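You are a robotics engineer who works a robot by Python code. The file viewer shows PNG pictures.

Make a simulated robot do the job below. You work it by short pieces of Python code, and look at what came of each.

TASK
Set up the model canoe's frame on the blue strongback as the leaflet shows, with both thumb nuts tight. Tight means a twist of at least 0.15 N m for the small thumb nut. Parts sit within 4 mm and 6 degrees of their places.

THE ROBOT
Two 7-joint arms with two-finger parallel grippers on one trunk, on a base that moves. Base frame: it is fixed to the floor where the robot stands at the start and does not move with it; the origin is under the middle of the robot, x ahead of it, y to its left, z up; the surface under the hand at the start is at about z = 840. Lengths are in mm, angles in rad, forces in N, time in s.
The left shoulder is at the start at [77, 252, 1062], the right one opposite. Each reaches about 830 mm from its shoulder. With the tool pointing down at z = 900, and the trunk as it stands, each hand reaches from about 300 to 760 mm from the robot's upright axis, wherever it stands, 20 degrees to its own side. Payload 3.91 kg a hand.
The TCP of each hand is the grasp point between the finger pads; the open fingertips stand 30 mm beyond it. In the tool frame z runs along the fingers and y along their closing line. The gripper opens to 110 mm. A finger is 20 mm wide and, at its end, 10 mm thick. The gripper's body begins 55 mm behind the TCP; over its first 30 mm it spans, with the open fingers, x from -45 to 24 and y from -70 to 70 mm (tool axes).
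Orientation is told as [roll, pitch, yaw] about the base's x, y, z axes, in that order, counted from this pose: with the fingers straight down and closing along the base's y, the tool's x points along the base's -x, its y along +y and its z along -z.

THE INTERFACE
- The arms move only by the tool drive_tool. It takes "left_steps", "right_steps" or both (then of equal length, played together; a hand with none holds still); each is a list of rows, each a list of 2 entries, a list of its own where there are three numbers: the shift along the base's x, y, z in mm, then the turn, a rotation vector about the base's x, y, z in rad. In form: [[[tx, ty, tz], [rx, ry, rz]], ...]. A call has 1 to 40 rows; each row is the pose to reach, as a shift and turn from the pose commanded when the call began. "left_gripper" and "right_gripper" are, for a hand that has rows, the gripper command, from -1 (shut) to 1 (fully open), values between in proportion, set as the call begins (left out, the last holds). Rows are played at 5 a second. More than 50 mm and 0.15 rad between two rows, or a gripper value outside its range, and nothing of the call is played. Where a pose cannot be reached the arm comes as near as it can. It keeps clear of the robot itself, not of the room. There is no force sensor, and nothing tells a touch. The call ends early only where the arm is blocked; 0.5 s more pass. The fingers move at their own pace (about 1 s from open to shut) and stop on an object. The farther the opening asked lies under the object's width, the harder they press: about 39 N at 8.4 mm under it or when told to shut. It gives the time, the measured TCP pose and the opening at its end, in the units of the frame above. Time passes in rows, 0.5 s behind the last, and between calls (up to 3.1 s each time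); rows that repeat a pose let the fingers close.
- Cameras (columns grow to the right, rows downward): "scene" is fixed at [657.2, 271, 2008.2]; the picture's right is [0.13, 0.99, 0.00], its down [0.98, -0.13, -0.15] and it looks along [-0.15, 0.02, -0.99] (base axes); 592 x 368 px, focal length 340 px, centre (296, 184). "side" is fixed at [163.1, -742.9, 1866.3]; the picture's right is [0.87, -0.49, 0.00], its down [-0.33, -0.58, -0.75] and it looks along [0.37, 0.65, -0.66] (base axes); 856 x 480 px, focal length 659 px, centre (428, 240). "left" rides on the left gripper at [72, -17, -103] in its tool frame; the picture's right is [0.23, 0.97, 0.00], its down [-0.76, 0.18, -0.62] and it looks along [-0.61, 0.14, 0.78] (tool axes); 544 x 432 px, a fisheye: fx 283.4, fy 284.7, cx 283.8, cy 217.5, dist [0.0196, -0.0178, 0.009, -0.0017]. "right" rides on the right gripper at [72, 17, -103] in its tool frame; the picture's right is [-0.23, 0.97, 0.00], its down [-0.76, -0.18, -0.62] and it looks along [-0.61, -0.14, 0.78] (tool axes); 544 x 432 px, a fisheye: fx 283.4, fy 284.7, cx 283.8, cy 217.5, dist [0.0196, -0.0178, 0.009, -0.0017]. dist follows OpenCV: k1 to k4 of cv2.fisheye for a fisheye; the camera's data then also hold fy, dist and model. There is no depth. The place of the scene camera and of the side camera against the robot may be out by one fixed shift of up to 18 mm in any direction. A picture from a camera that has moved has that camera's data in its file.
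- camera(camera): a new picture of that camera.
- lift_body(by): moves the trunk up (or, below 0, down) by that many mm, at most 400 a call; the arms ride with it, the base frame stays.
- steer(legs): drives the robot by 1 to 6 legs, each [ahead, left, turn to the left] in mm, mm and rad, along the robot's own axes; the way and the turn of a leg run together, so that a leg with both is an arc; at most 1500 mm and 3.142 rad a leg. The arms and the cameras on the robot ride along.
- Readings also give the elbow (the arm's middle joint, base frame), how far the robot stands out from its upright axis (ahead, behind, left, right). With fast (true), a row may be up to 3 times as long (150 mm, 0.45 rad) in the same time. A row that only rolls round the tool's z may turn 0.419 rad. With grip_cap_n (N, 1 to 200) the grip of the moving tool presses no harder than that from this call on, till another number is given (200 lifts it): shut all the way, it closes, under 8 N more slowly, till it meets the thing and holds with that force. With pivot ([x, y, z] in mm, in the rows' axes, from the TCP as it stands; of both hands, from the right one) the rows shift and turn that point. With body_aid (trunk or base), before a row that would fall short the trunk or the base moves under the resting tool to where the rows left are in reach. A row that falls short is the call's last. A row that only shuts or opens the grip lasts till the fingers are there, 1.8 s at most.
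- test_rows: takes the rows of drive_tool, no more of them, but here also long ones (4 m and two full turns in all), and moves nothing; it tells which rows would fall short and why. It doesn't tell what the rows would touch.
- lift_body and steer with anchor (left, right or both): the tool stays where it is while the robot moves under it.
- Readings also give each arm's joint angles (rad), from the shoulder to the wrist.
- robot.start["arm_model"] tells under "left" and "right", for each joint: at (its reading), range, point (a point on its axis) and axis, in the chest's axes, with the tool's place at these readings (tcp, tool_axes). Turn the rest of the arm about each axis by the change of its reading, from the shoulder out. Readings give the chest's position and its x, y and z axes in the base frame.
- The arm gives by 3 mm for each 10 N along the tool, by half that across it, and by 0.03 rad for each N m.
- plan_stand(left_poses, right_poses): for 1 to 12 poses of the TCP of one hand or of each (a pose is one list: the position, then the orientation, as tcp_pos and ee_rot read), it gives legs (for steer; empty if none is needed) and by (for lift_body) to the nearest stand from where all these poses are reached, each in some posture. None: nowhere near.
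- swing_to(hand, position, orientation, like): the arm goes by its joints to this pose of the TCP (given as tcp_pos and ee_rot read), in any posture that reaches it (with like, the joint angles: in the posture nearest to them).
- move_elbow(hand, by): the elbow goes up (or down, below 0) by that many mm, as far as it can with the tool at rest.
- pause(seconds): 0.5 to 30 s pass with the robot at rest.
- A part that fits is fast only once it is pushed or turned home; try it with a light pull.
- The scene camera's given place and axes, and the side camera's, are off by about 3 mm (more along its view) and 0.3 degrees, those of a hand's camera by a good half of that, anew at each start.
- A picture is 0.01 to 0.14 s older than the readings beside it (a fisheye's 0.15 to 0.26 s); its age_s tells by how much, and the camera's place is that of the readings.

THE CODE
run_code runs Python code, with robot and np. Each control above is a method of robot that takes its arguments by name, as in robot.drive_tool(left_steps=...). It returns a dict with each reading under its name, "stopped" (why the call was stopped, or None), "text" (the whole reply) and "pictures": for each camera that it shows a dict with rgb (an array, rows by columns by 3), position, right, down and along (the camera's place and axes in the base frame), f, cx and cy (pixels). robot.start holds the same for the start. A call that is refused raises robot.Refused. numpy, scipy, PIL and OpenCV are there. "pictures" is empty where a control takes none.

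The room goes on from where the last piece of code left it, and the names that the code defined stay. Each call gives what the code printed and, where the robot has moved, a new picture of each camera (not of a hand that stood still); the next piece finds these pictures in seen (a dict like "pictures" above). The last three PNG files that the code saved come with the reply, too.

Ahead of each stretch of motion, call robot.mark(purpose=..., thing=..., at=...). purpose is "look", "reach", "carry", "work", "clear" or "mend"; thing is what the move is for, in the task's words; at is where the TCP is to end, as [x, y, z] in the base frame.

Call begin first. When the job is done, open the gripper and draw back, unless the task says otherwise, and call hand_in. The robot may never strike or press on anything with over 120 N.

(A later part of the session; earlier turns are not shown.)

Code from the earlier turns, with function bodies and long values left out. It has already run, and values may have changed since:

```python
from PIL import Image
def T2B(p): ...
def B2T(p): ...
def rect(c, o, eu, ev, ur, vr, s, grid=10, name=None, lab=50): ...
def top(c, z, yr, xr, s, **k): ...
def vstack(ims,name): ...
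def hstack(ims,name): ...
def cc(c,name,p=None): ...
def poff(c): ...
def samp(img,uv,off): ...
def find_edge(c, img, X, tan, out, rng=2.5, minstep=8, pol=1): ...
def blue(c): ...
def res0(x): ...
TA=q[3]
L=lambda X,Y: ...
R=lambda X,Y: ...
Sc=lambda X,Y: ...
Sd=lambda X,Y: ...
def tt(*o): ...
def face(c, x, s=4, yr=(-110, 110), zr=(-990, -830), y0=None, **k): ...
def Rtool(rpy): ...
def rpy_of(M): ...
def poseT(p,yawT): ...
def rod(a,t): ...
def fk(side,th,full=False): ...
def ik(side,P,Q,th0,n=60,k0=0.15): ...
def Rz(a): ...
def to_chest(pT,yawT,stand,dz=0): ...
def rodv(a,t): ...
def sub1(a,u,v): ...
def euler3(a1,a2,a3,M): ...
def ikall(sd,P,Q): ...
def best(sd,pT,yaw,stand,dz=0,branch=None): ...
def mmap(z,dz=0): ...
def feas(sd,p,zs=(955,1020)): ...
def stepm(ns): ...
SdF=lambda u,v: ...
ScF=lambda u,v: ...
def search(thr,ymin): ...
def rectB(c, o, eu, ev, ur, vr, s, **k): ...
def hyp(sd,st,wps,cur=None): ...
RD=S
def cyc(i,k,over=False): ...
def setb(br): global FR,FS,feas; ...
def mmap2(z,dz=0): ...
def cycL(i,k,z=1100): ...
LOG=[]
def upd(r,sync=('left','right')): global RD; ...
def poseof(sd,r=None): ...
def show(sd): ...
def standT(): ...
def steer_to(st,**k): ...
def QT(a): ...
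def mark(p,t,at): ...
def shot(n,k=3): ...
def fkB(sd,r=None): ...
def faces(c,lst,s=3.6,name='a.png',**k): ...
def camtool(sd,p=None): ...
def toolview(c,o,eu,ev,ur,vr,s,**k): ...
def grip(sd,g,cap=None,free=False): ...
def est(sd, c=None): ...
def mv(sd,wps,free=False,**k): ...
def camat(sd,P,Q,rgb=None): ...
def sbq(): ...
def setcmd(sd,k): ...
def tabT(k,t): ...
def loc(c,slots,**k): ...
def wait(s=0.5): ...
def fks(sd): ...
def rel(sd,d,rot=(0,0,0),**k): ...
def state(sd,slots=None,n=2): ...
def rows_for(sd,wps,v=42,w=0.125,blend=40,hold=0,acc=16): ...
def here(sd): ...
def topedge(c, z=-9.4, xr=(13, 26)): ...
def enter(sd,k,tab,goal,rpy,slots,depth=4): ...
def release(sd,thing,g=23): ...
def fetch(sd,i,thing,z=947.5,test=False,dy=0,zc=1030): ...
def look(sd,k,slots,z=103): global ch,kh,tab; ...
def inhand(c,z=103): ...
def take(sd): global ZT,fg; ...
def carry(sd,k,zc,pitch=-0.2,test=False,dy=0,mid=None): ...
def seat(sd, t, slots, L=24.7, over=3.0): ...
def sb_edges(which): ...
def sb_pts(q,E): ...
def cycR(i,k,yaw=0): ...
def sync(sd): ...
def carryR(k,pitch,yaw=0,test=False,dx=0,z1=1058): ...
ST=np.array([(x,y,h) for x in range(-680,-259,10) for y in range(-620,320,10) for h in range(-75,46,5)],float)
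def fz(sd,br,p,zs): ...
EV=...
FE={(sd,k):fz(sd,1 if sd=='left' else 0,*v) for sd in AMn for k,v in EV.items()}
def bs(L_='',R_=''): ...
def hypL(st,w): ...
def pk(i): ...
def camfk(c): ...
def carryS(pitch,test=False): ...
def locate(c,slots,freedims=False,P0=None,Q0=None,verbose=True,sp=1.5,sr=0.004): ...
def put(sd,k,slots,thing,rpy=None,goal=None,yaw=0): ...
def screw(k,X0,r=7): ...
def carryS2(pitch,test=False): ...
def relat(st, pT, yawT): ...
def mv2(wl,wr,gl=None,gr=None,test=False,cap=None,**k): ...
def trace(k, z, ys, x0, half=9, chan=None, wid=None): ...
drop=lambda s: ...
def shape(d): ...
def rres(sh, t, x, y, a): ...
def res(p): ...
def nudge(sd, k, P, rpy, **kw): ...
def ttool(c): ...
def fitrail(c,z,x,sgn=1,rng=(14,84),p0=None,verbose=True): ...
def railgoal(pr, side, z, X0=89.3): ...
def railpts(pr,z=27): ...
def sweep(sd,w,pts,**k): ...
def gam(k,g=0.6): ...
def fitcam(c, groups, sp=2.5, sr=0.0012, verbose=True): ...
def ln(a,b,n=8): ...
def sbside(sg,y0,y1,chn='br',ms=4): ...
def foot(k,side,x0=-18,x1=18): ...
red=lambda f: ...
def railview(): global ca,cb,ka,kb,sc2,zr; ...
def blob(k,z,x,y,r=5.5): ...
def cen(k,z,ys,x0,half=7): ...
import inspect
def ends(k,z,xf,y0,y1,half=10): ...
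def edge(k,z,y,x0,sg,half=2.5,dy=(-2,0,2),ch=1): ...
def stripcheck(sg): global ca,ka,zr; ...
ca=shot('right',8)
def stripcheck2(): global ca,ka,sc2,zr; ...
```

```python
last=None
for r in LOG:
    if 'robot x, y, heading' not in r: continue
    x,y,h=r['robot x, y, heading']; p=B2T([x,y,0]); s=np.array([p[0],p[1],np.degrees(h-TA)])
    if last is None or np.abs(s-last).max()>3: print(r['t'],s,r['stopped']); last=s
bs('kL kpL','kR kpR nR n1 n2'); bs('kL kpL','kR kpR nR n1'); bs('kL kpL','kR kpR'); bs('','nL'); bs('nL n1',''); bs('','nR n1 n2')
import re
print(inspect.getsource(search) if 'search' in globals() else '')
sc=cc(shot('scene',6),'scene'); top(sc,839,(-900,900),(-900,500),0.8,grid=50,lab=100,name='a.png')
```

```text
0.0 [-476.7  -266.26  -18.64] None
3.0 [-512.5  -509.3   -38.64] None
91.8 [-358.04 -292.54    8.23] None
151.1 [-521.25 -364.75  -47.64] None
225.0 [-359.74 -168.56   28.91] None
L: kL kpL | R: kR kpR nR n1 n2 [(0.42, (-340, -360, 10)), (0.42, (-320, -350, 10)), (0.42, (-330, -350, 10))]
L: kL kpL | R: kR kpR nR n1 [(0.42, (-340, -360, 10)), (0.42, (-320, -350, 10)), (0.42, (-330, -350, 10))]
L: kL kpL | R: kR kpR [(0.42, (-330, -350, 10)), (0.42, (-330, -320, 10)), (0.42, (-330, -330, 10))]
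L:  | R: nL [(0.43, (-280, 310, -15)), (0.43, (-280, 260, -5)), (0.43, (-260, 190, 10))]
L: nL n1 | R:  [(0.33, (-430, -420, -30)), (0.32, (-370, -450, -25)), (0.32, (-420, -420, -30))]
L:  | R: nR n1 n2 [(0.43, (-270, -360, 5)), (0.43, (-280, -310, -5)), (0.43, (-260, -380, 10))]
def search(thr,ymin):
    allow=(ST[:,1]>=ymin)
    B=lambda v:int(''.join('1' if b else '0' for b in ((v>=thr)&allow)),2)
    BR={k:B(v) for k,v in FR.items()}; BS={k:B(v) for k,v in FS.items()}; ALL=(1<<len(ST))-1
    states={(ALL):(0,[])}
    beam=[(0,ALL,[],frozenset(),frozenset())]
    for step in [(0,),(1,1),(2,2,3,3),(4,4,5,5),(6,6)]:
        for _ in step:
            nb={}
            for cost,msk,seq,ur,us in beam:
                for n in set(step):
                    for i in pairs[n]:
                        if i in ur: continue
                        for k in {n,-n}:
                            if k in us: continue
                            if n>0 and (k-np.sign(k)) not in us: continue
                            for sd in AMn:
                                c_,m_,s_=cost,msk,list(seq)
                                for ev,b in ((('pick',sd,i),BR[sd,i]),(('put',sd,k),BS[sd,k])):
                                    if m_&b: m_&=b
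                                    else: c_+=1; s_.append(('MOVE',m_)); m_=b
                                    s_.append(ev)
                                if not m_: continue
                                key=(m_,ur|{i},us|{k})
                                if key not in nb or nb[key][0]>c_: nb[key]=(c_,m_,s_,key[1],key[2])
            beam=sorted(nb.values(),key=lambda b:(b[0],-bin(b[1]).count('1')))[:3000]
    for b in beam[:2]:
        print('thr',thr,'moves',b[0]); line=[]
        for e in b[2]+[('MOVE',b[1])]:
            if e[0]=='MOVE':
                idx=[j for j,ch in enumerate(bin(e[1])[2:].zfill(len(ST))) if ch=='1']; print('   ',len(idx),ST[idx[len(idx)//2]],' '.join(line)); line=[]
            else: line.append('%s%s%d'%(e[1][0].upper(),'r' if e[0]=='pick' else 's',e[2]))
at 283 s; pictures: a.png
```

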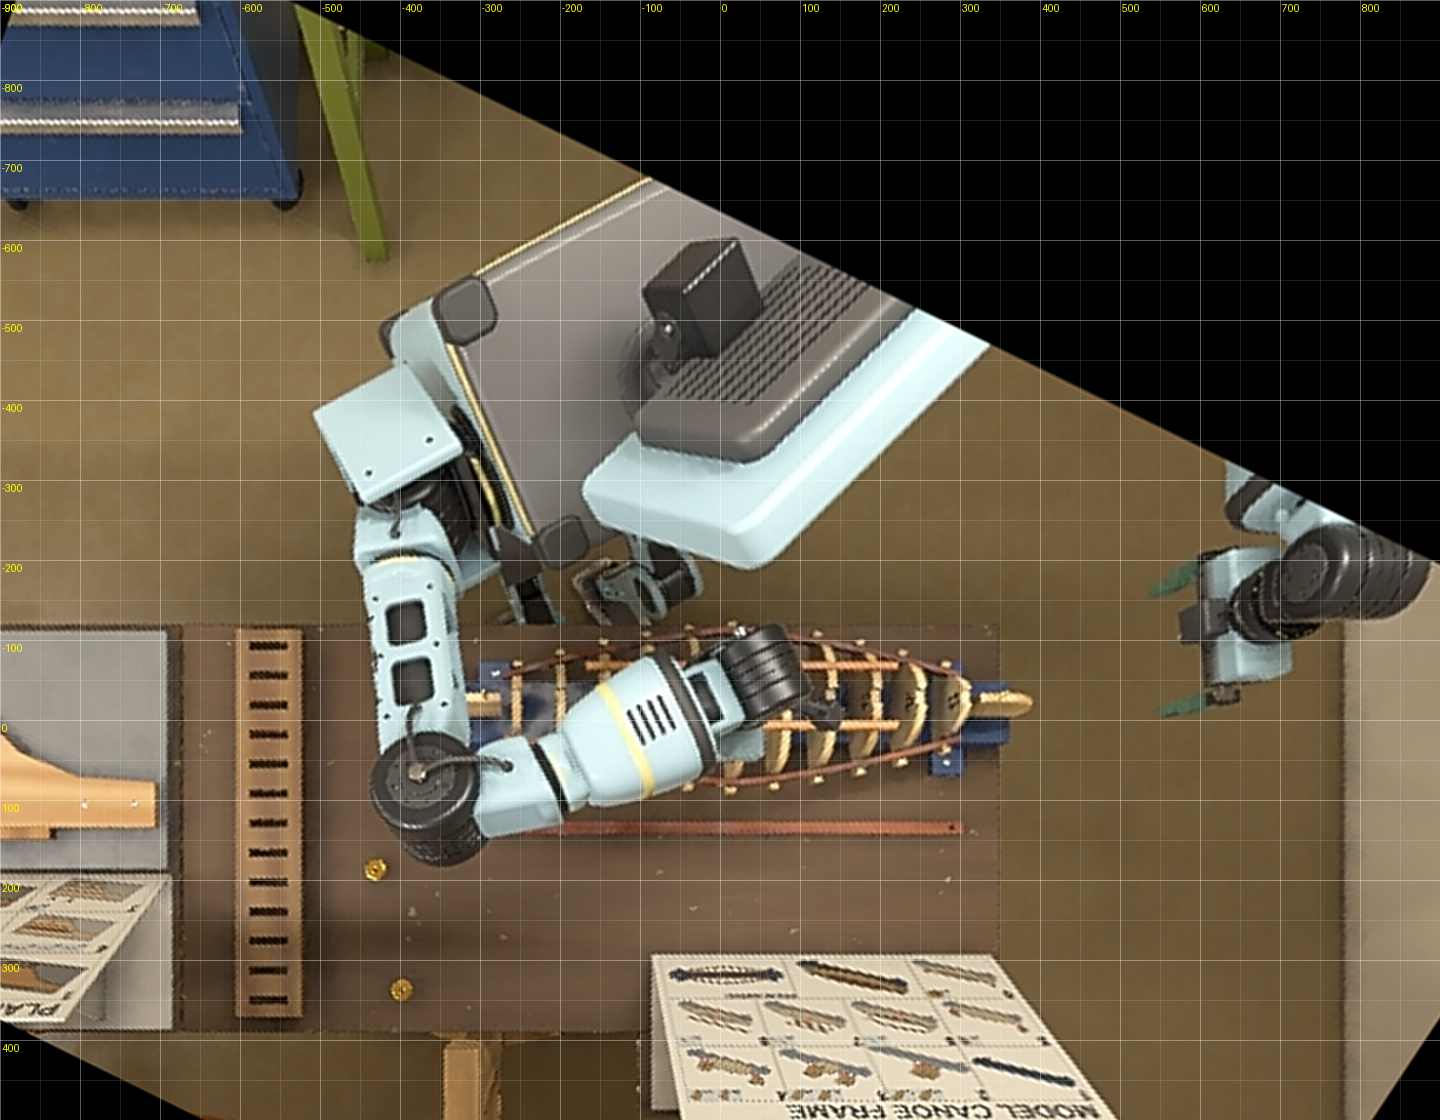

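```python
for st in [(-350,-340,10),(-340,-350,10),(-350,-350,5),(-360,-330,15)]:
    print(st)
    print('  L',hyp('left',st,[((135,225,1000),-90),((135,225,871),-90),((135,225,1030),-90),((0,225,1030),-90),((0,225,993),-90),((0,225,1080),-90)])[:300])
    print('  R',hyp('right',st,[((66,-330,1060),-100),((100,-280,1040),0),((135,-225,1000),90),((135,-225,871),90),((135,-225,1030),90),((0,-225,1030),90),((0,-225,993),90),((0,-225,1060),90),((187,-429,950),30),((187,-429,871),30),((187,-429,950),30),((0,-286,1030),30),((0,-286,1000),30)])[:300])
    print('  R2',hyp('right',st,[((0,-286,1040),-60),((336,-397,950),-60),((336,-397,871),-60)])[:300])
    for sd,p,y in (('left',(135,225,871),-90),('left',(0,225,993),-90),('right',(135,-225,871),90),('right',(0,-225,993),90),('right',(336,-397,871),0),('right',(0,-286,1000),0)):
        m,th,E=best(sd,p,y,st,branch=(lambda T:T[:,1]>1.7) if sd=='left' else (lambda T:T[:,1]<1.45)); print('    ',sd,p,round(m,2),th,E)
```

```text
(-350, -340, 10)
  L every row is in reach
  R right hand would fall short: row 3, 4, 5 (row 3: joint 7 at its end (1 is at the shoulder); short by 7.0 mm and 0.157 rad; another posture of the arm reaches the last pose; with body_aid the robot looks for a place from which the rows are in reach)
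  R2 every row is in reach
     left (135, 225, 871) 0.43 [-0.71  2.14  1.09  1.31  1.79 -1.4  -1.5 ] [ 274.26  518.57 1108.24]
     left (0, 225, 993) 0.54 [ 0.34  2.03  0.21  1.76  2.   -1.46 -1.48] [ 139.41  548.48 1203.99]
     right (135, -225, 871) 0.53 [ 2.24  0.13 -1.71  1.52  1.69 -1.45 -0.02] [ 409.99 -265.04 1094.44]
     right (0, -225, 993) 0.45 [ 2.48  0.1  -1.52  1.84  1.92 -1.56  0.35] [ 391.69 -254.91 1176.32]
     right (336, -397, 871) 0.5 [ 2.33  0.3  -2.02  0.98  1.95 -1.36  0.78] [ 400.03 -323.48 1113.01]
     right (0, -286, 1000) 0.44 [ 2.49  0.28 -1.5   2.03 -1.19  1.57 -1.21] [ 384.39 -314.53 1178.87]
(-340, -350, 10)
  L every row is in reach
  R right hand would fall short: row 3, 4, 5 (row 3: joint 7 at its end (1 is at the shoulder); short by 5.0 mm and 0.122 rad; another posture of the arm reaches the last pose; with body_aid the robot looks for a place from which the rows are in reach)
  R2 every row is in reach
     left (135, 225, 871) 0.45 [-0.7   2.11  1.08  1.32  1.78 -1.4  -1.51] [ 265.3   525.08 1107.51]
     left (0, 225, 993) 0.53 [ 0.41  2.01  0.15  1.76 -1.15  1.47  1.63] [ 129.78  551.84 1200.75]
     right (135, -225, 871) 0.5 [ 2.25  0.1  -1.71  1.52  1.69 -1.45  0.01] [ 410.09 -255.61 1095.87]
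     right (0, -225, 993) 0.46 [ 2.49  0.06 -1.52  1.83  1.93 -1.55  0.38] [ 390.71 -242.66 1178.66]
     right (336, -397, 871) 0.56 [ 2.3   0.31 -1.94  1.03  1.87 -1.39  0.84] [ 400.04 -327.48 1106.72]
     right (0, -286, 1000) 0.45 [ 2.5   0.24 -1.5   2.02 -1.18  1.56 -1.18] [ 385.36 -302.02 1182.34]
(-350, -350, 5)
  L every row is in reach
  R right hand would fall short: row 3, 4, 5, 6 (row 3: joint 7 at its end (1 is at the shoulder); short by 12.0 mm and 0.227 rad; another posture of the arm reaches the last pose; with body_aid the robot looks for a place from which the rows are in reach)
  R2 every row is in reach
     left (135, 225, 871) 0.56 [-0.54  2.01  0.88  1.37  1.82 -1.36 -1.52] [ 230.25  544.27 1118.15]
     left (0, 225, 993) 0.53 [ 0.67  2.03 -0.16  1.78  2.01 -1.45 -1.54] [  91.34  552.35 1208.55]
     right (135, -225, 871) 0.38 [ 2.13 -0.02 -1.57  1.37  1.57 -1.57 -0.09] [ 409.76 -214.68 1060.62]
     right (0, -225, 993) 0.38 [ 2.55 -0.02 -1.58  1.73  1.98 -1.49  0.25] [ 381.72 -213.59 1195.38]
     right (336, -397, 871) 0.24 [ 2.38  0.02 -2.32  0.74  2.31 -1.31  0.6 ] [ 406.03 -236.37 1122.14]
     right (0, -286, 1000) 0.45 [ 2.5   0.15 -1.51  1.92 -1.19  1.56 -1.28] [ 388.77 -273.34 1182.15]
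(-360, -330, 15)
  L every row is in reach
  R right hand would fall short: row 3, 4, 5 (row 3: joint 7 at its end (1 is at the shoulder); short by 5.0 mm and 0.105 rad; another posture of the arm reaches the last pose; with body_aid the robot looks for a place from which the rows are in reach)
  R2 every row is in reach
     left (135, 225, 871) 0.25 [-0.9   2.31  1.38  1.18  1.68 -1.49 -1.5 ] [ 322.2   479.19 1082.19]
     left (0, 225, 993) 0.48 [-0.02  2.08  0.61  1.68  1.99 -1.48 -1.44] [ 196.72  533.71 1197.4 ]
     right (135, -225, 871) 0.62 [ 2.31  0.27 -1.79  1.63  1.73 -1.39  0.01] [ 402.33 -313.19 1111.86]
     right (0, -225, 993) 0.43 [ 2.47  0.23 -1.52  1.94  1.92 -1.58  0.4 ] [ 389.78 -299.82 1171.34]
     right (336, -397, 871) 0.61 [ 2.31  0.48 -1.94  1.1  -1.29  1.39 -2.32] [ 382.19 -381.79 1106.8 ]
     right (0, -286, 1000) 0.4 [ 2.56  0.42 -1.57  2.11  1.99 -1.52  1.94] [ 366.08 -359.22 1192.18]
at 283 s; pictures: scene, side
```

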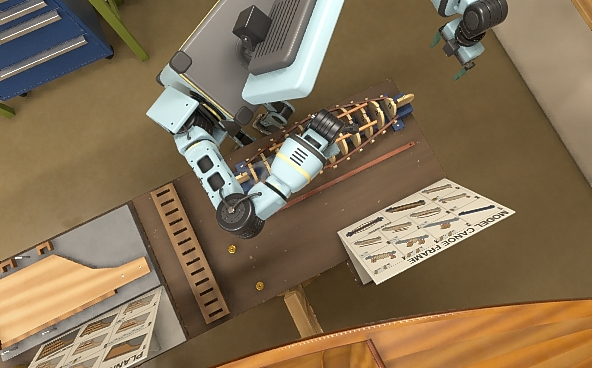

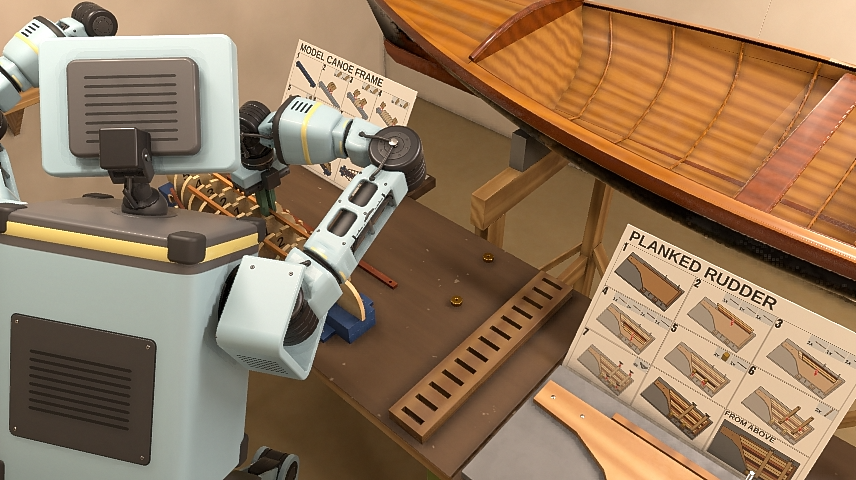

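```python
st=(-345,-345,10)
print('L',hyp('left',st,[((135,225,1000),-90),((135,225,871),-90),((135,225,1030),-90),((0,225,1030),-90),((0,225,993),-90),((0,225,1080),-90)])[:300])
print('R',hyp('right',st,[((66,-330,1055),-108),((135,-292,1000),-90),((135,-292,871),-90),((135,-292,1030),-90),((0,-292,1030),-90),((0,-292,993),-90),((0,-292,1060),-90),((187,-429,950),-90),((187,-429,871),-90),((187,-429,950),-90),((0,-286,1030),-90),((0,-286,1000),-90)])[:300])
rel('right',[0,0,-1.8],v=3); print(fks('right'))
release('right','far straight strip',g=22)
rel('right',[0,0,60],g=22)
mark('reach','keel',[135,-292,871])
steer_to(st); sync('left'); sync('right'); show('left'); show('right')
```

```text
L every row is in reach
R every row is in reach
t283.3 right T [ 29.7  -27.11 992.7 ] rpy [  0.29  -0.06 -89.86] open 6.8 q [ 2.52  0.45 -1.6   1.98 -1.2   1.56  0.45]
    rows 1 off aim [-1.9  -1.11  3.3 ] [-0.06 -0.29  0.14]
(array([ 30.34, -27.41, 992.58]), array([  0.35,   0.07, -89.9 ]))
open 21.5
t285.3 right T [  32.04  -27.06 1053.8 ] rpy [  0.29   0.06 -89.86] open 21.5 q [ 2.6   0.44 -1.54  1.89 -1.1   1.66  0.41]
    rows 4 off aim [ 0.44 -1.06  1.4 ] [ 0.06 -0.29  0.14]
stand [-342.01 -346.59    9.83]
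t287.5 left T [ 155.35   92.98 1090.9 ] rpy [  -0.11    0.06 -104.36] open 110.0 q [-0.44  2.37  1.31  1.29  1.92 -1.82 -1.49]
t287.5 right T [  70.25 -339.06 1051.7 ] rpy [   0.34    0.   -108.77] open 21.5 q [ 2.6   0.44 -1.54  1.89 -1.1   1.66  0.41]
at 288 s; pictures: scene, right, left, side
```

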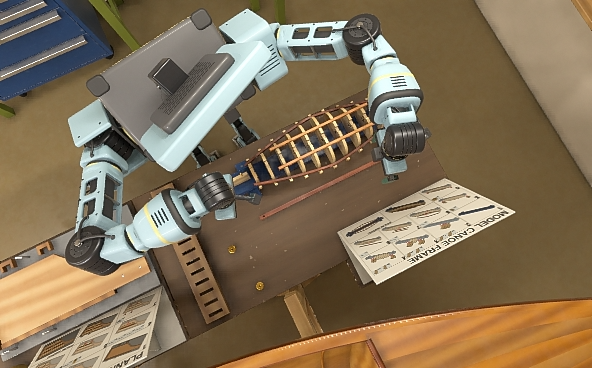

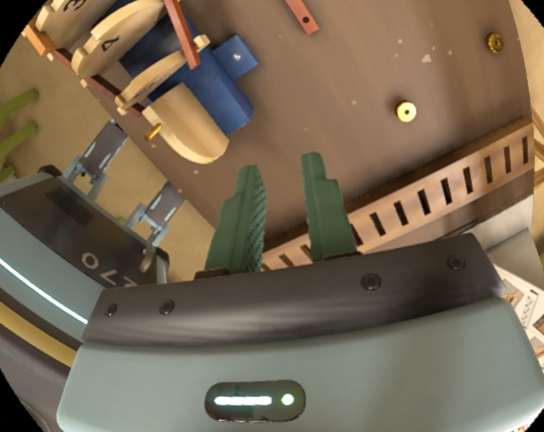

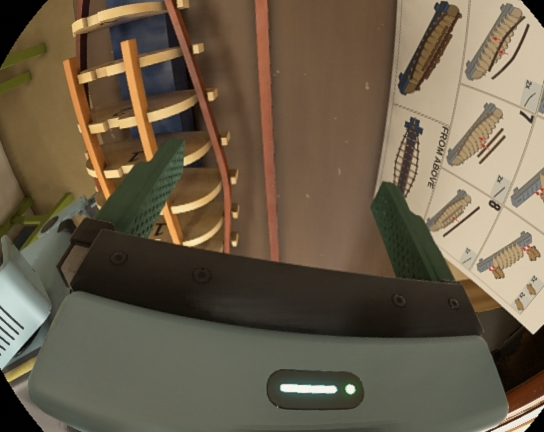

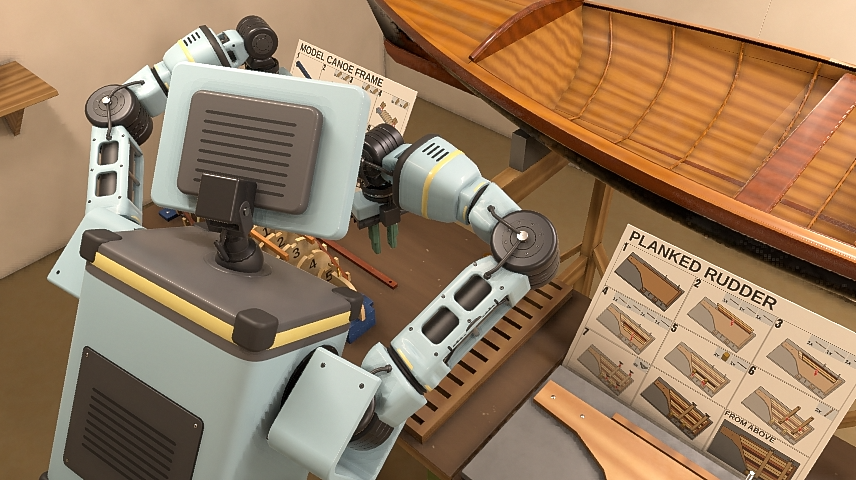

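```python
cl=shot('left',8); cr=shot('right',8); sc=cc(shot('scene',10),'scene'); kl=camfk(cl); kr=camfk(cr); print(kl['P'],kr['P'])
tl=trace(kl,848,np.arange(-60,180,30.),lambda y:133.,half=14); print(tl)
tr_=trace(kr,848,np.arange(-280,-250,10.),lambda y:133.,half=14); print(tr_)
ts=trace(sc,848,np.arange(-270,130,40.),lambda y:135.,half=12); print(ts)
print('ends',ends(sc,971,lambda y:33,-173,173),ends(sc,971,lambda y:-33,-173,173))
top(sc,971,(-330,330),(-110,110),2.4,grid=10,name='c.png')
hstack([top(kr,848,(-460,-230),(100,370),3,grid=10,lab=20),top(kr,987,(-340,-230),(-60,60),6,grid=5,lab=10)],'a.png')
top(kl,971,(-20,220),(-70,70),5,grid=5,lab=10,name='b.png')
```

```text
[ 155.18   92.43 1090.08] [  70.44 -338.76 1052.68]
[[-60.   132.79  14.48  14.41]
 [-30.   132.81  14.16  12.31]
 [  0.   132.35  13.71  25.56]
 [ 30.   132.5   13.16  20.53]
 [ 60.   132.7   12.93  21.52]
 [ 90.   132.93  13.2   28.37]
 [120.   132.87  13.82  36.32]
 [150.   133.06  13.78  33.37]]
[[-280.    131.44   13.44   39.13]
 [-270.    131.51   13.59   38.68]
 [-260.    132.41   15.56   30.31]]
[[-270.    135.08   13.7     9.09]
 [-230.    135.48   13.42   12.34]
 [-190.    135.18   14.3    15.35]
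 [-150.    135.48   14.3    18.23]
 [-110.    135.     12.65   15.61]
 [ -70.    135.     12.65    9.37]
 [ -30.    135.5    13.43   18.7 ]
 [  10.    135.21   13.73   14.56]
 [  50.    135.58   14.49   16.12]
 [  90.    135.13   12.29   19.3 ]]
ends [-173.39  171.35] [-172.83  172.41]
at 288 s; pictures: c.png, a.png, b.png
```

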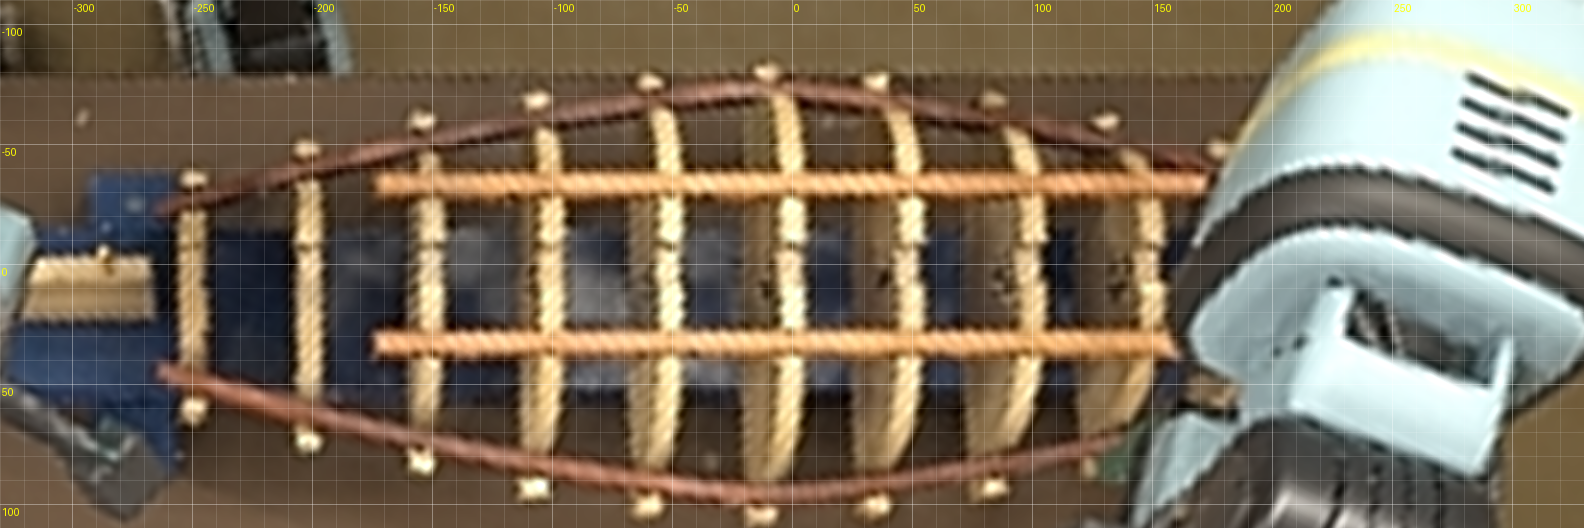

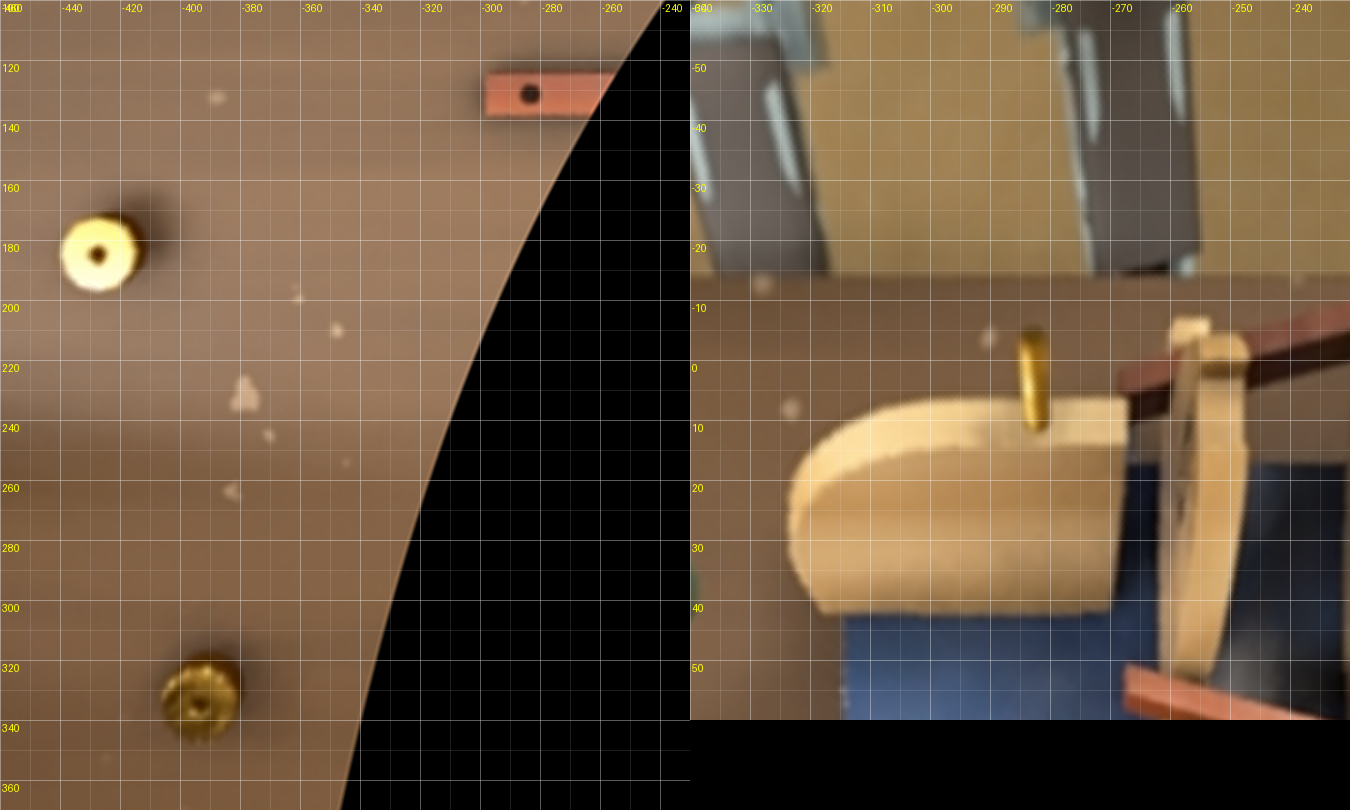

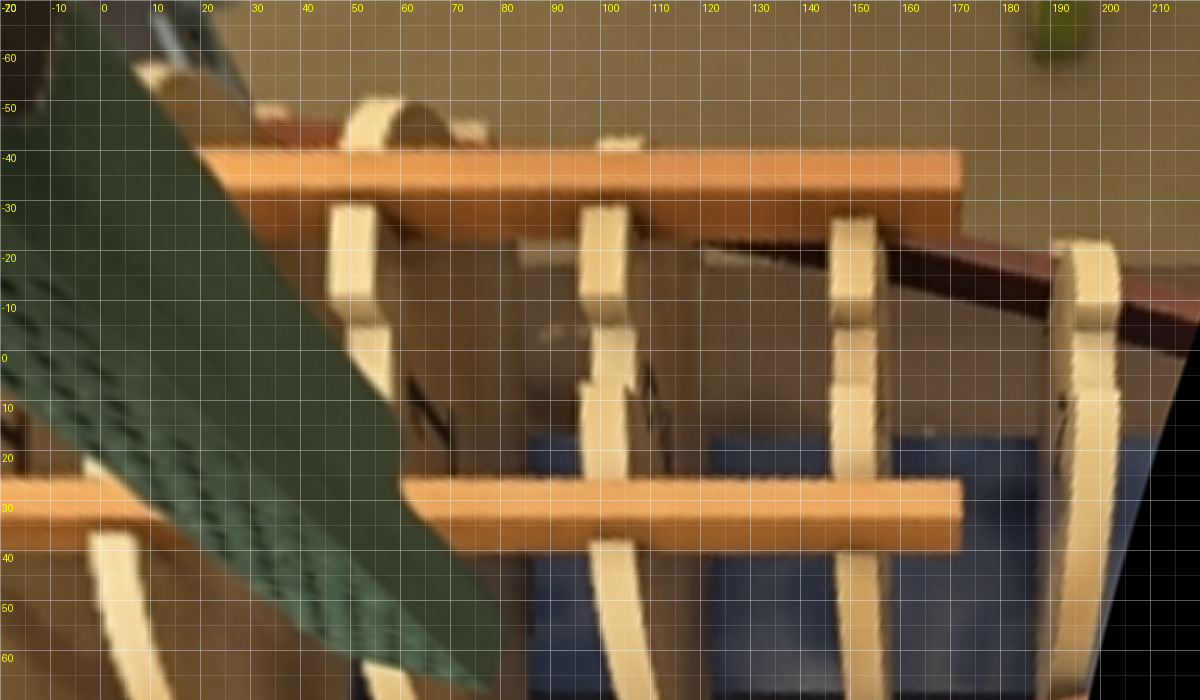

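```python
wl=[([132.5,224,960],-90),([132.5,224,890],-90,22)]
wr=[([133,-289.5,960],-90),([133,-289.5,890],-90,22)]
print(mv2(wl,wr,test=True,blend=35,hold=1))
mark('reach','keel',[133,-289.5,871])
mv2(wl,wr,gl=28,gr=28,blend=35,hold=1)
```

```text
(10, 'every row is in reach')
t289.8 left T [131.02 224.67 889.2 ] rpy [ -0.11   0.   -89.92] open 27.5 q [-0.71  2.11  1.16  1.32  1.76 -1.46 -1.5 ]
t289.8 right T [ 133.61 -289.23  891.7 ] rpy [  0.06   0.06 -90.26] open 27.9 q [ 2.29  0.3  -1.71  1.71 -1.44  1.46  0.  ]
at 290 s; pictures: scene, right, left, side
```

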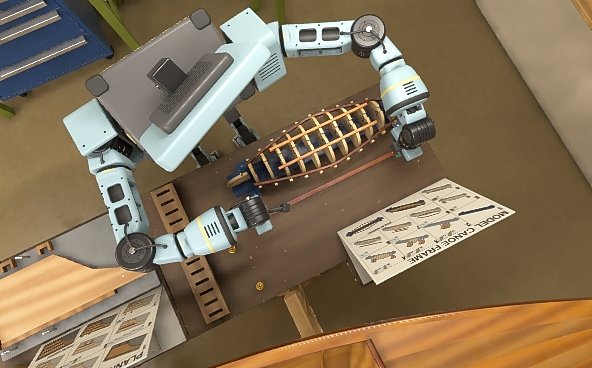

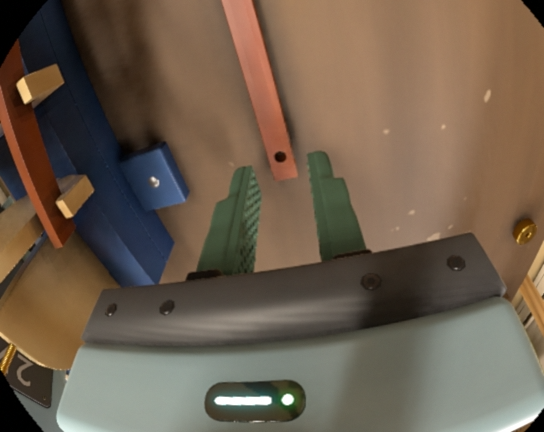

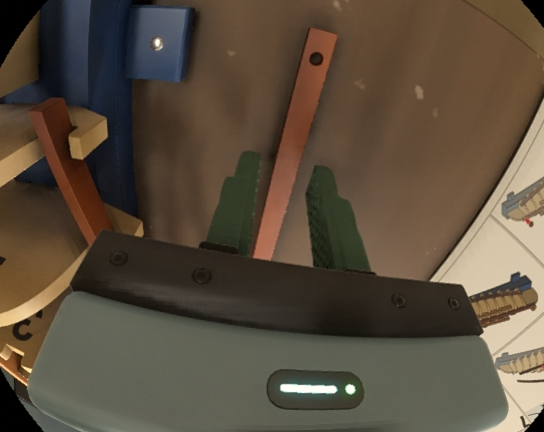

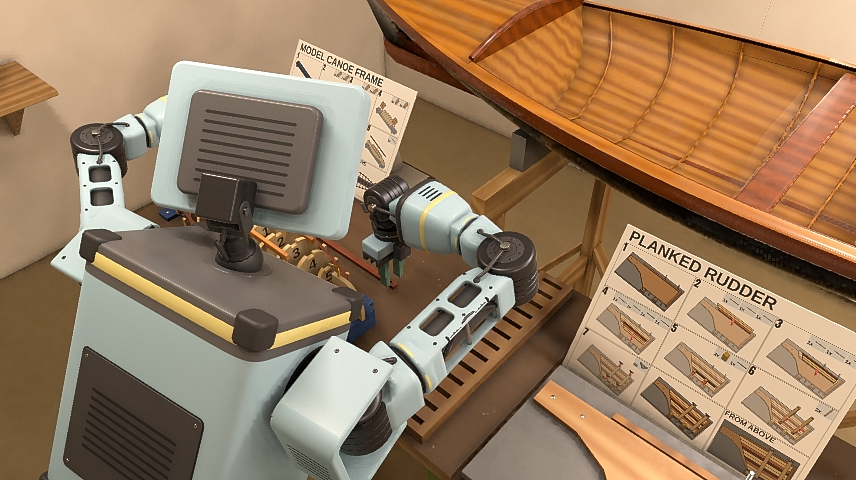

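```python
cl=shot('left',8); cr=shot('right',8); kl=camfk(cl); kr=camfk(cr); print(kl['P'],kr['P'],fks('left'),fks('right'))
tl=trace(kl,848,np.arange(235,280,10.),lambda y:133.,half=11); print(tl)
tr_=trace(kr,848,np.arange(-270,-215,10.),lambda y:132.,half=11); print(tr_)
vstack([top(kl,848,(190,320),(110,155),9,grid=1,lab=5),top(kr,848,(-330,-200),(110,155),9,grid=1,lab=5)],'a.png')
```

```text
[130.64 224.3  889.65] [ 133.67 -288.4   891.43] (array([130.66, 223.36, 889.83]), array([ -0.11,  -0.02, -89.97])) (array([ 133.58, -289.41,  891.2 ]), array([  0.06,   0.08, -90.18]))
[[235.   132.84  13.29  27.81]
 [245.   133.03  13.58  38.02]
 [255.   132.97  13.38  38.09]
 [265.   133.08  13.68  47.39]
 [275.   133.16  13.83  60.6 ]]
[[-270.    132.06   13.81   35.97]
 [-260.    132.02   13.75   36.07]
 [-250.    132.02   13.72   47.68]
 [-240.    132.02   13.75   51.17]
 [-230.    131.99   13.75   59.78]
 [-220.    132.01   13.76   63.81]]
at 290 s; pictures: a.png
```

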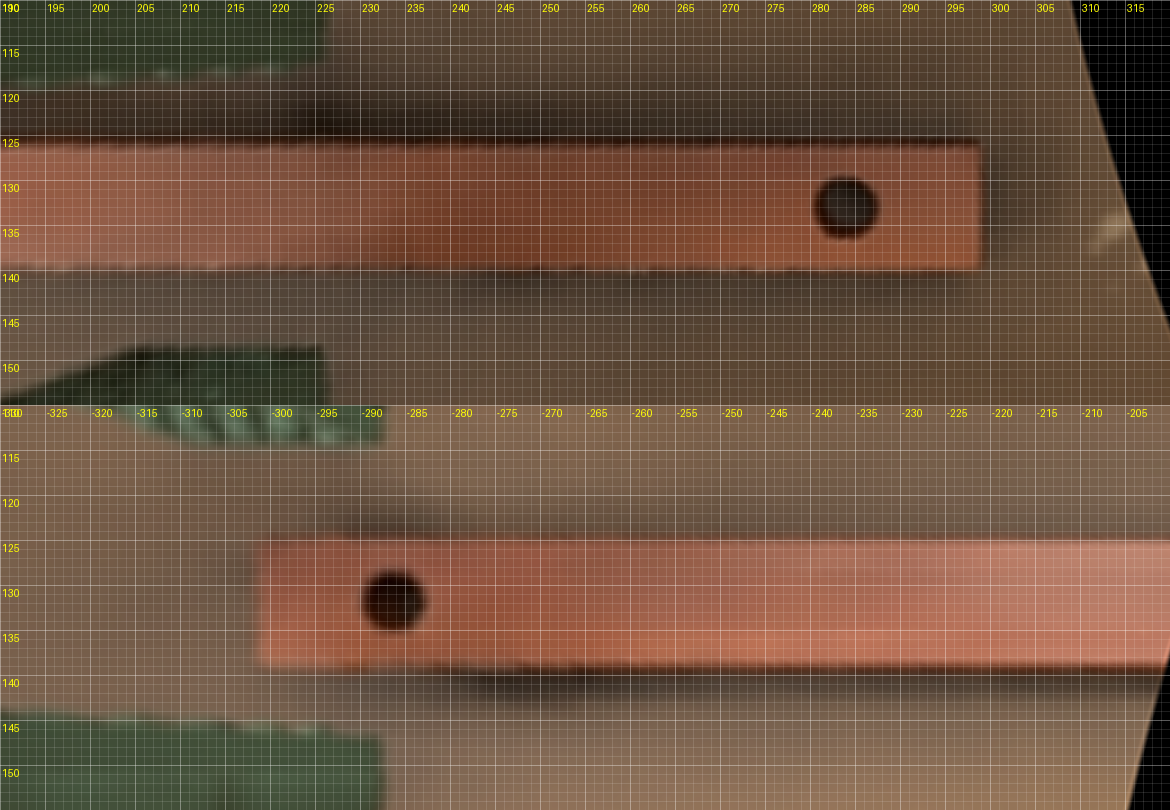

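```python
def rel2(dl,dr,**k):
    pl,Ql=here('left'); pr,Qr=here('right')
    wl=[(pl+d,Ql) for d in np.atleast_2d(np.array(dl,float))]; wr=[(pr+d,Qr) for d in np.atleast_2d(np.array(dr,float))]
    return mv2(wl,wr,**k)
rel2([1.0,0,-18.8],[-0.2,-2.8,-20.0],v=10,hold=0)
print(fks('left'),fks('right'))
```

```text
t290.8 left T [132.43 222.92 870.6 ] rpy [ -0.23   0.   -89.92] open 27.5 q [-0.74  2.12  1.14  1.31  1.76 -1.42 -1.5 ]
t290.8 right T [ 133.62 -291.67  869.3 ] rpy [  0.06   0.06 -90.26] open 27.9 q [ 2.26  0.31 -1.73  1.72 -1.47  1.44  0.  ]
(array([133.34, 222.81, 871.08]), array([ -0.23,  -0.03, -89.98])) (array([ 134.23, -292.57,  869.94]), array([  0.11,   0.05, -90.15]))
at 291 s; pictures: scene, right, left, side
```

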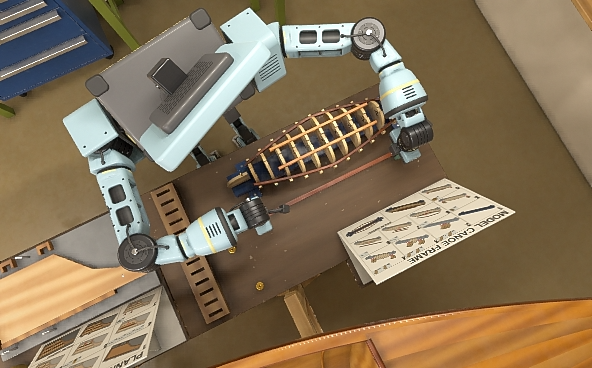

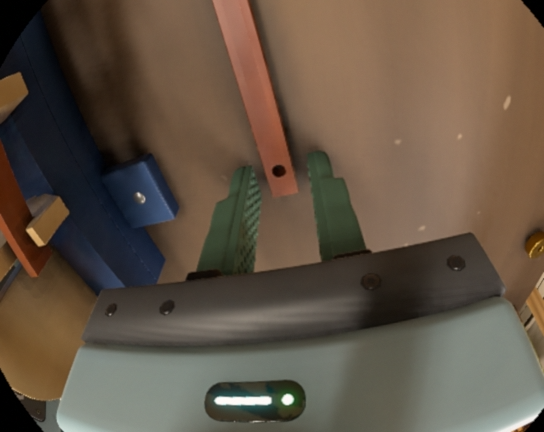

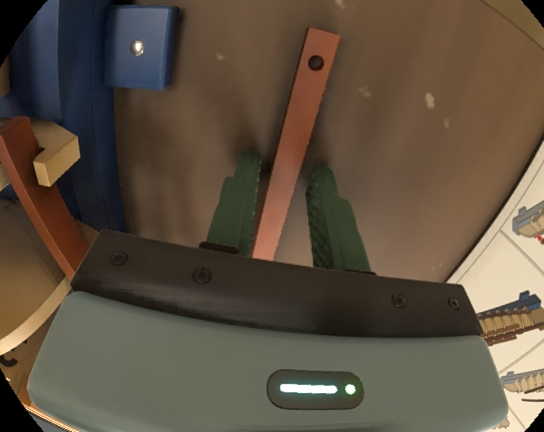

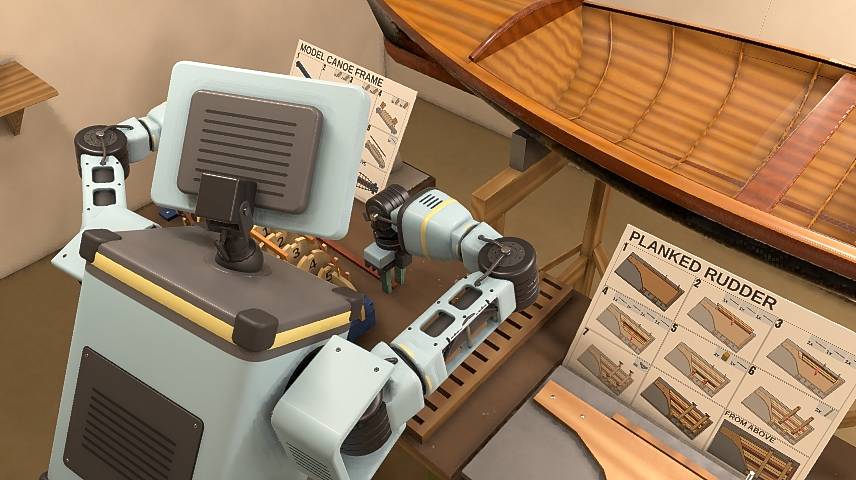

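```python
rel2([0,0,0.1],[0,0,1.0],gl=0,gr=0,v=3,hold=2)
print(fks('left'),fks('right'))
```

```text
t291.5 left T [132.46 222.38 870.7 ] rpy [ -0.23   0.   -89.92] open 12.9 q [-0.74  2.12  1.14  1.31  1.76 -1.42 -1.5 ]
t291.5 right T [ 134.12 -292.05  871.4 ] rpy [  0.06   0.06 -90.26] open 13.4 q [ 2.26  0.31 -1.73  1.73 -1.47  1.44  0.01]
(array([132.76, 223.08, 870.69]), array([ -0.25,  -0.02, -89.99])) (array([ 133.09, -292.26,  870.76]), array([  0.04,   0.1 , -90.1 ]))
at 292 s; pictures: scene, right, left, side
```

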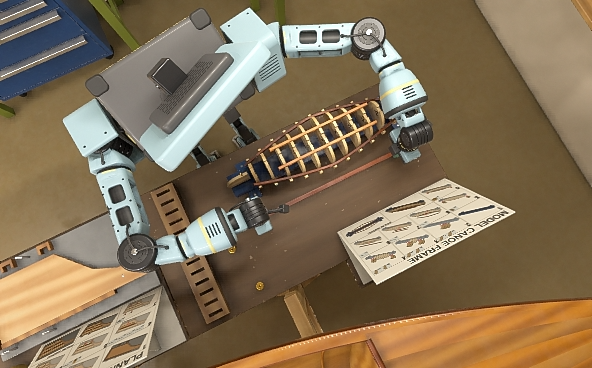

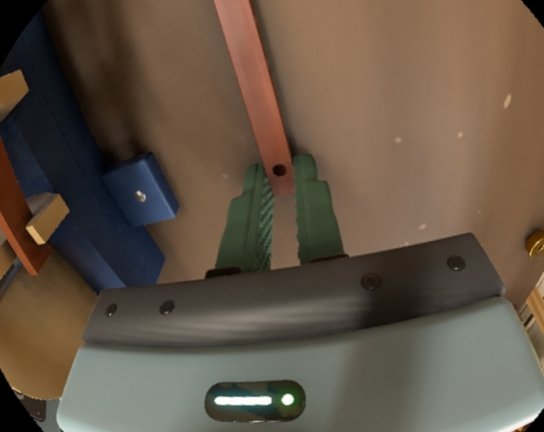

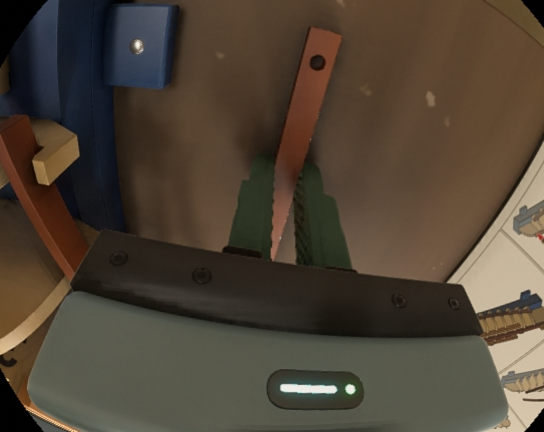

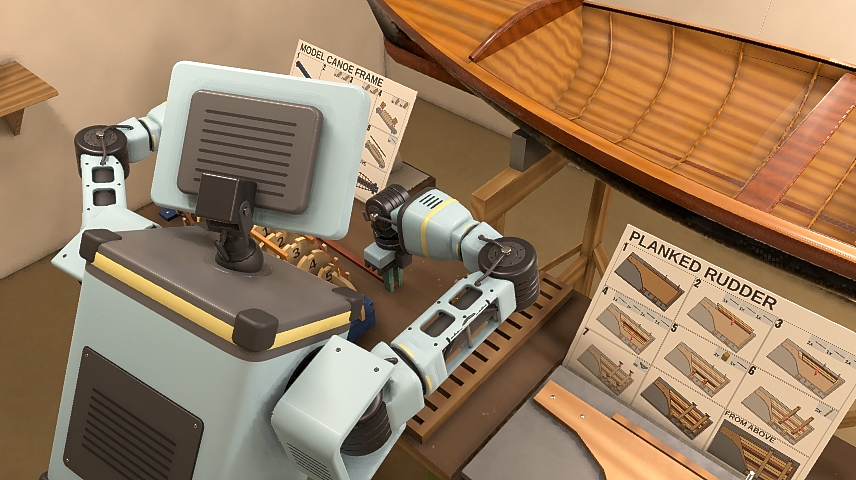

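```python
cl=shot('left',10); cr=shot('right',10); kl=camfk(cl); kr=camfk(cr); print(kl['P'],kr['P'])
tl_=ttool(cl); tr_=ttool(cr)
vstack([top(tl_,-23,(20,85),(-15,15),16,grid=1,lab=5),top(tr_,-23,(-20,45),(-15,15),16,grid=1,lab=5)],'a.png')
print(trace(tl_,-23,np.arange(20,55,8.),lambda y:0.5,half=10)); print(trace(tr_,-23,np.arange(20,80,10.),lambda y:-1.,half=10))
KG=dict(l=fks('left')[0],r=fks('right')[0],cl=here('left')[0],cr=here('right')[0],Pl=kl['P'],Pr=kr['P']); print(KG)
```

```text
[132.55 223.2  870.98] [ 133.76 -291.47  870.97]
[[20.    0.93 13.71 36.91]
 [28.    0.97 13.62 25.96]
 [36.    1.15 13.91 48.51]
 [44.    1.04 13.76 39.75]
 [52.    0.98 13.6  55.16]]
[[20.   -1.23 13.82 33.08]
 [30.   -1.27 13.7  40.09]
 [40.   -1.3  13.68 46.95]
 [50.   -1.35 13.71 50.6 ]
 [60.   -1.36 13.7  60.92]
 [70.   -1.39 13.7  67.62]]
{'l': array([132.76, 223.08, 870.69]), 'r': array([ 133.09, -292.26,  870.76]), 'cl': array([133.5, 224. , 871.3]), 'cr': array([ 132.8, -292.3,  871. ]), 'Pl': array([132.55, 223.2 , 870.98]), 'Pr': array([ 133.76, -291.47,  870.97])}
at 292 s; pictures: a.png
```

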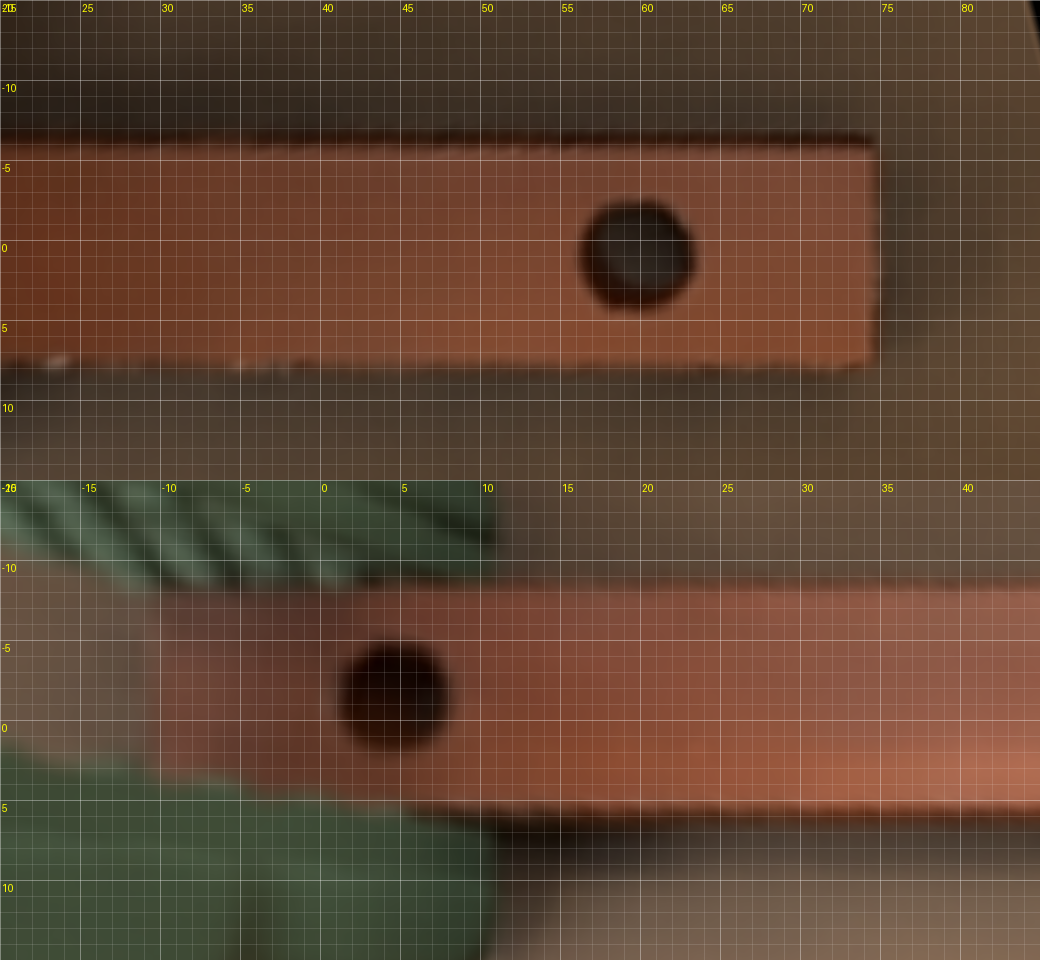

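```python
D=np.array([[0,0,154.],[-109,0.4,154.]])
print(rel2(D,D,test=True,blend=60,v=30))
mark('carry','keel',[-2,-292,995])
rel2(D,D,blend=60,v=30,hold=1)
```

```text
(10, 'every row is in reach')
t293.9 left T [  24.34  223.19 1025.5 ] rpy [  0.06   0.23 -89.98] open 12.9 q [-0.33  1.85  1.2   1.63  1.77 -1.85 -1.42]
t293.9 right T [  23.83 -291.44 1024.6 ] rpy [  0.06   0.23 -90.32] open 13.4 q [ 2.56  0.29 -1.51  1.94 -1.13  1.59  0.27]
at 294 s; pictures: scene, right, left, side
```

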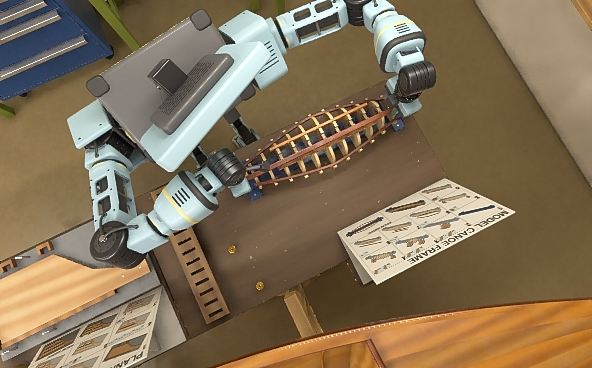

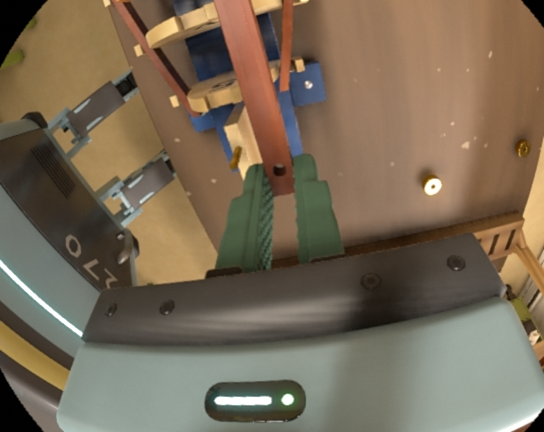

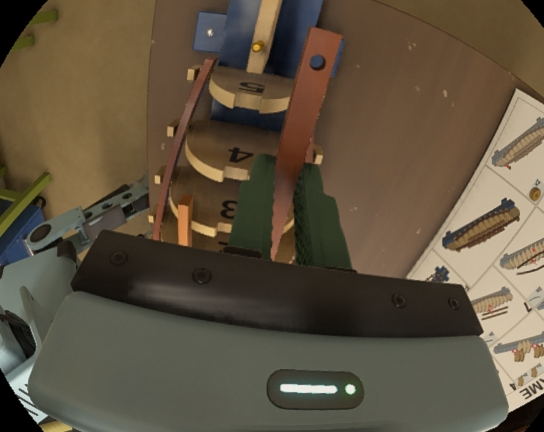

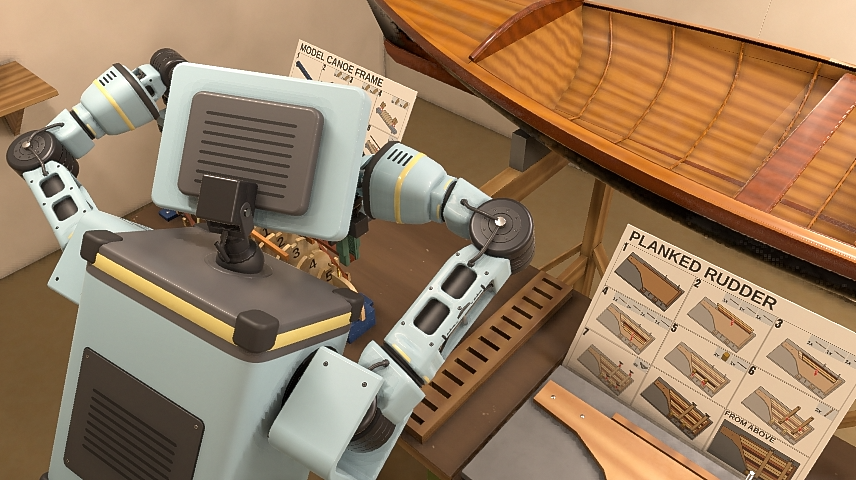

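```python
cl=shot('left',12); cr=shot('right',12); kl=camfk(cl); kr=camfk(cr); print(kl['P'],kr['P'],fks('left'),fks('right'),RD['left_opening'],RD['right_opening'])
tl_=ttool(cl); tr_=ttool(cr)
vstack([top(tl_,-23,(20,85),(-15,15),10,grid=1,lab=5),top(tr_,-23,(-20,45),(-15,15),10,grid=1,lab=5)],'a.png')
top(gam(kl,.8),987,(235,315),(-25,40),14,grid=1,lab=5,name='b.png')
top(gam(kr,.8),987,(-310,-230),(-25,40),14,grid=1,lab=5,name='c.png')
K1=(cl,cr,kl,kr)
```

```text
[  24.11  223.56 1025.25] [  23.5  -291.12 1025.35] (array([  23.59,  223.93, 1024.71]), array([ -0.13,   0.17, -89.97])) (array([  23.06, -291.66, 1025.39]), array([  0.04,   0.25, -90.41])) 12.9 13.4
at 294 s; pictures: a.png, b.png, c.png
```

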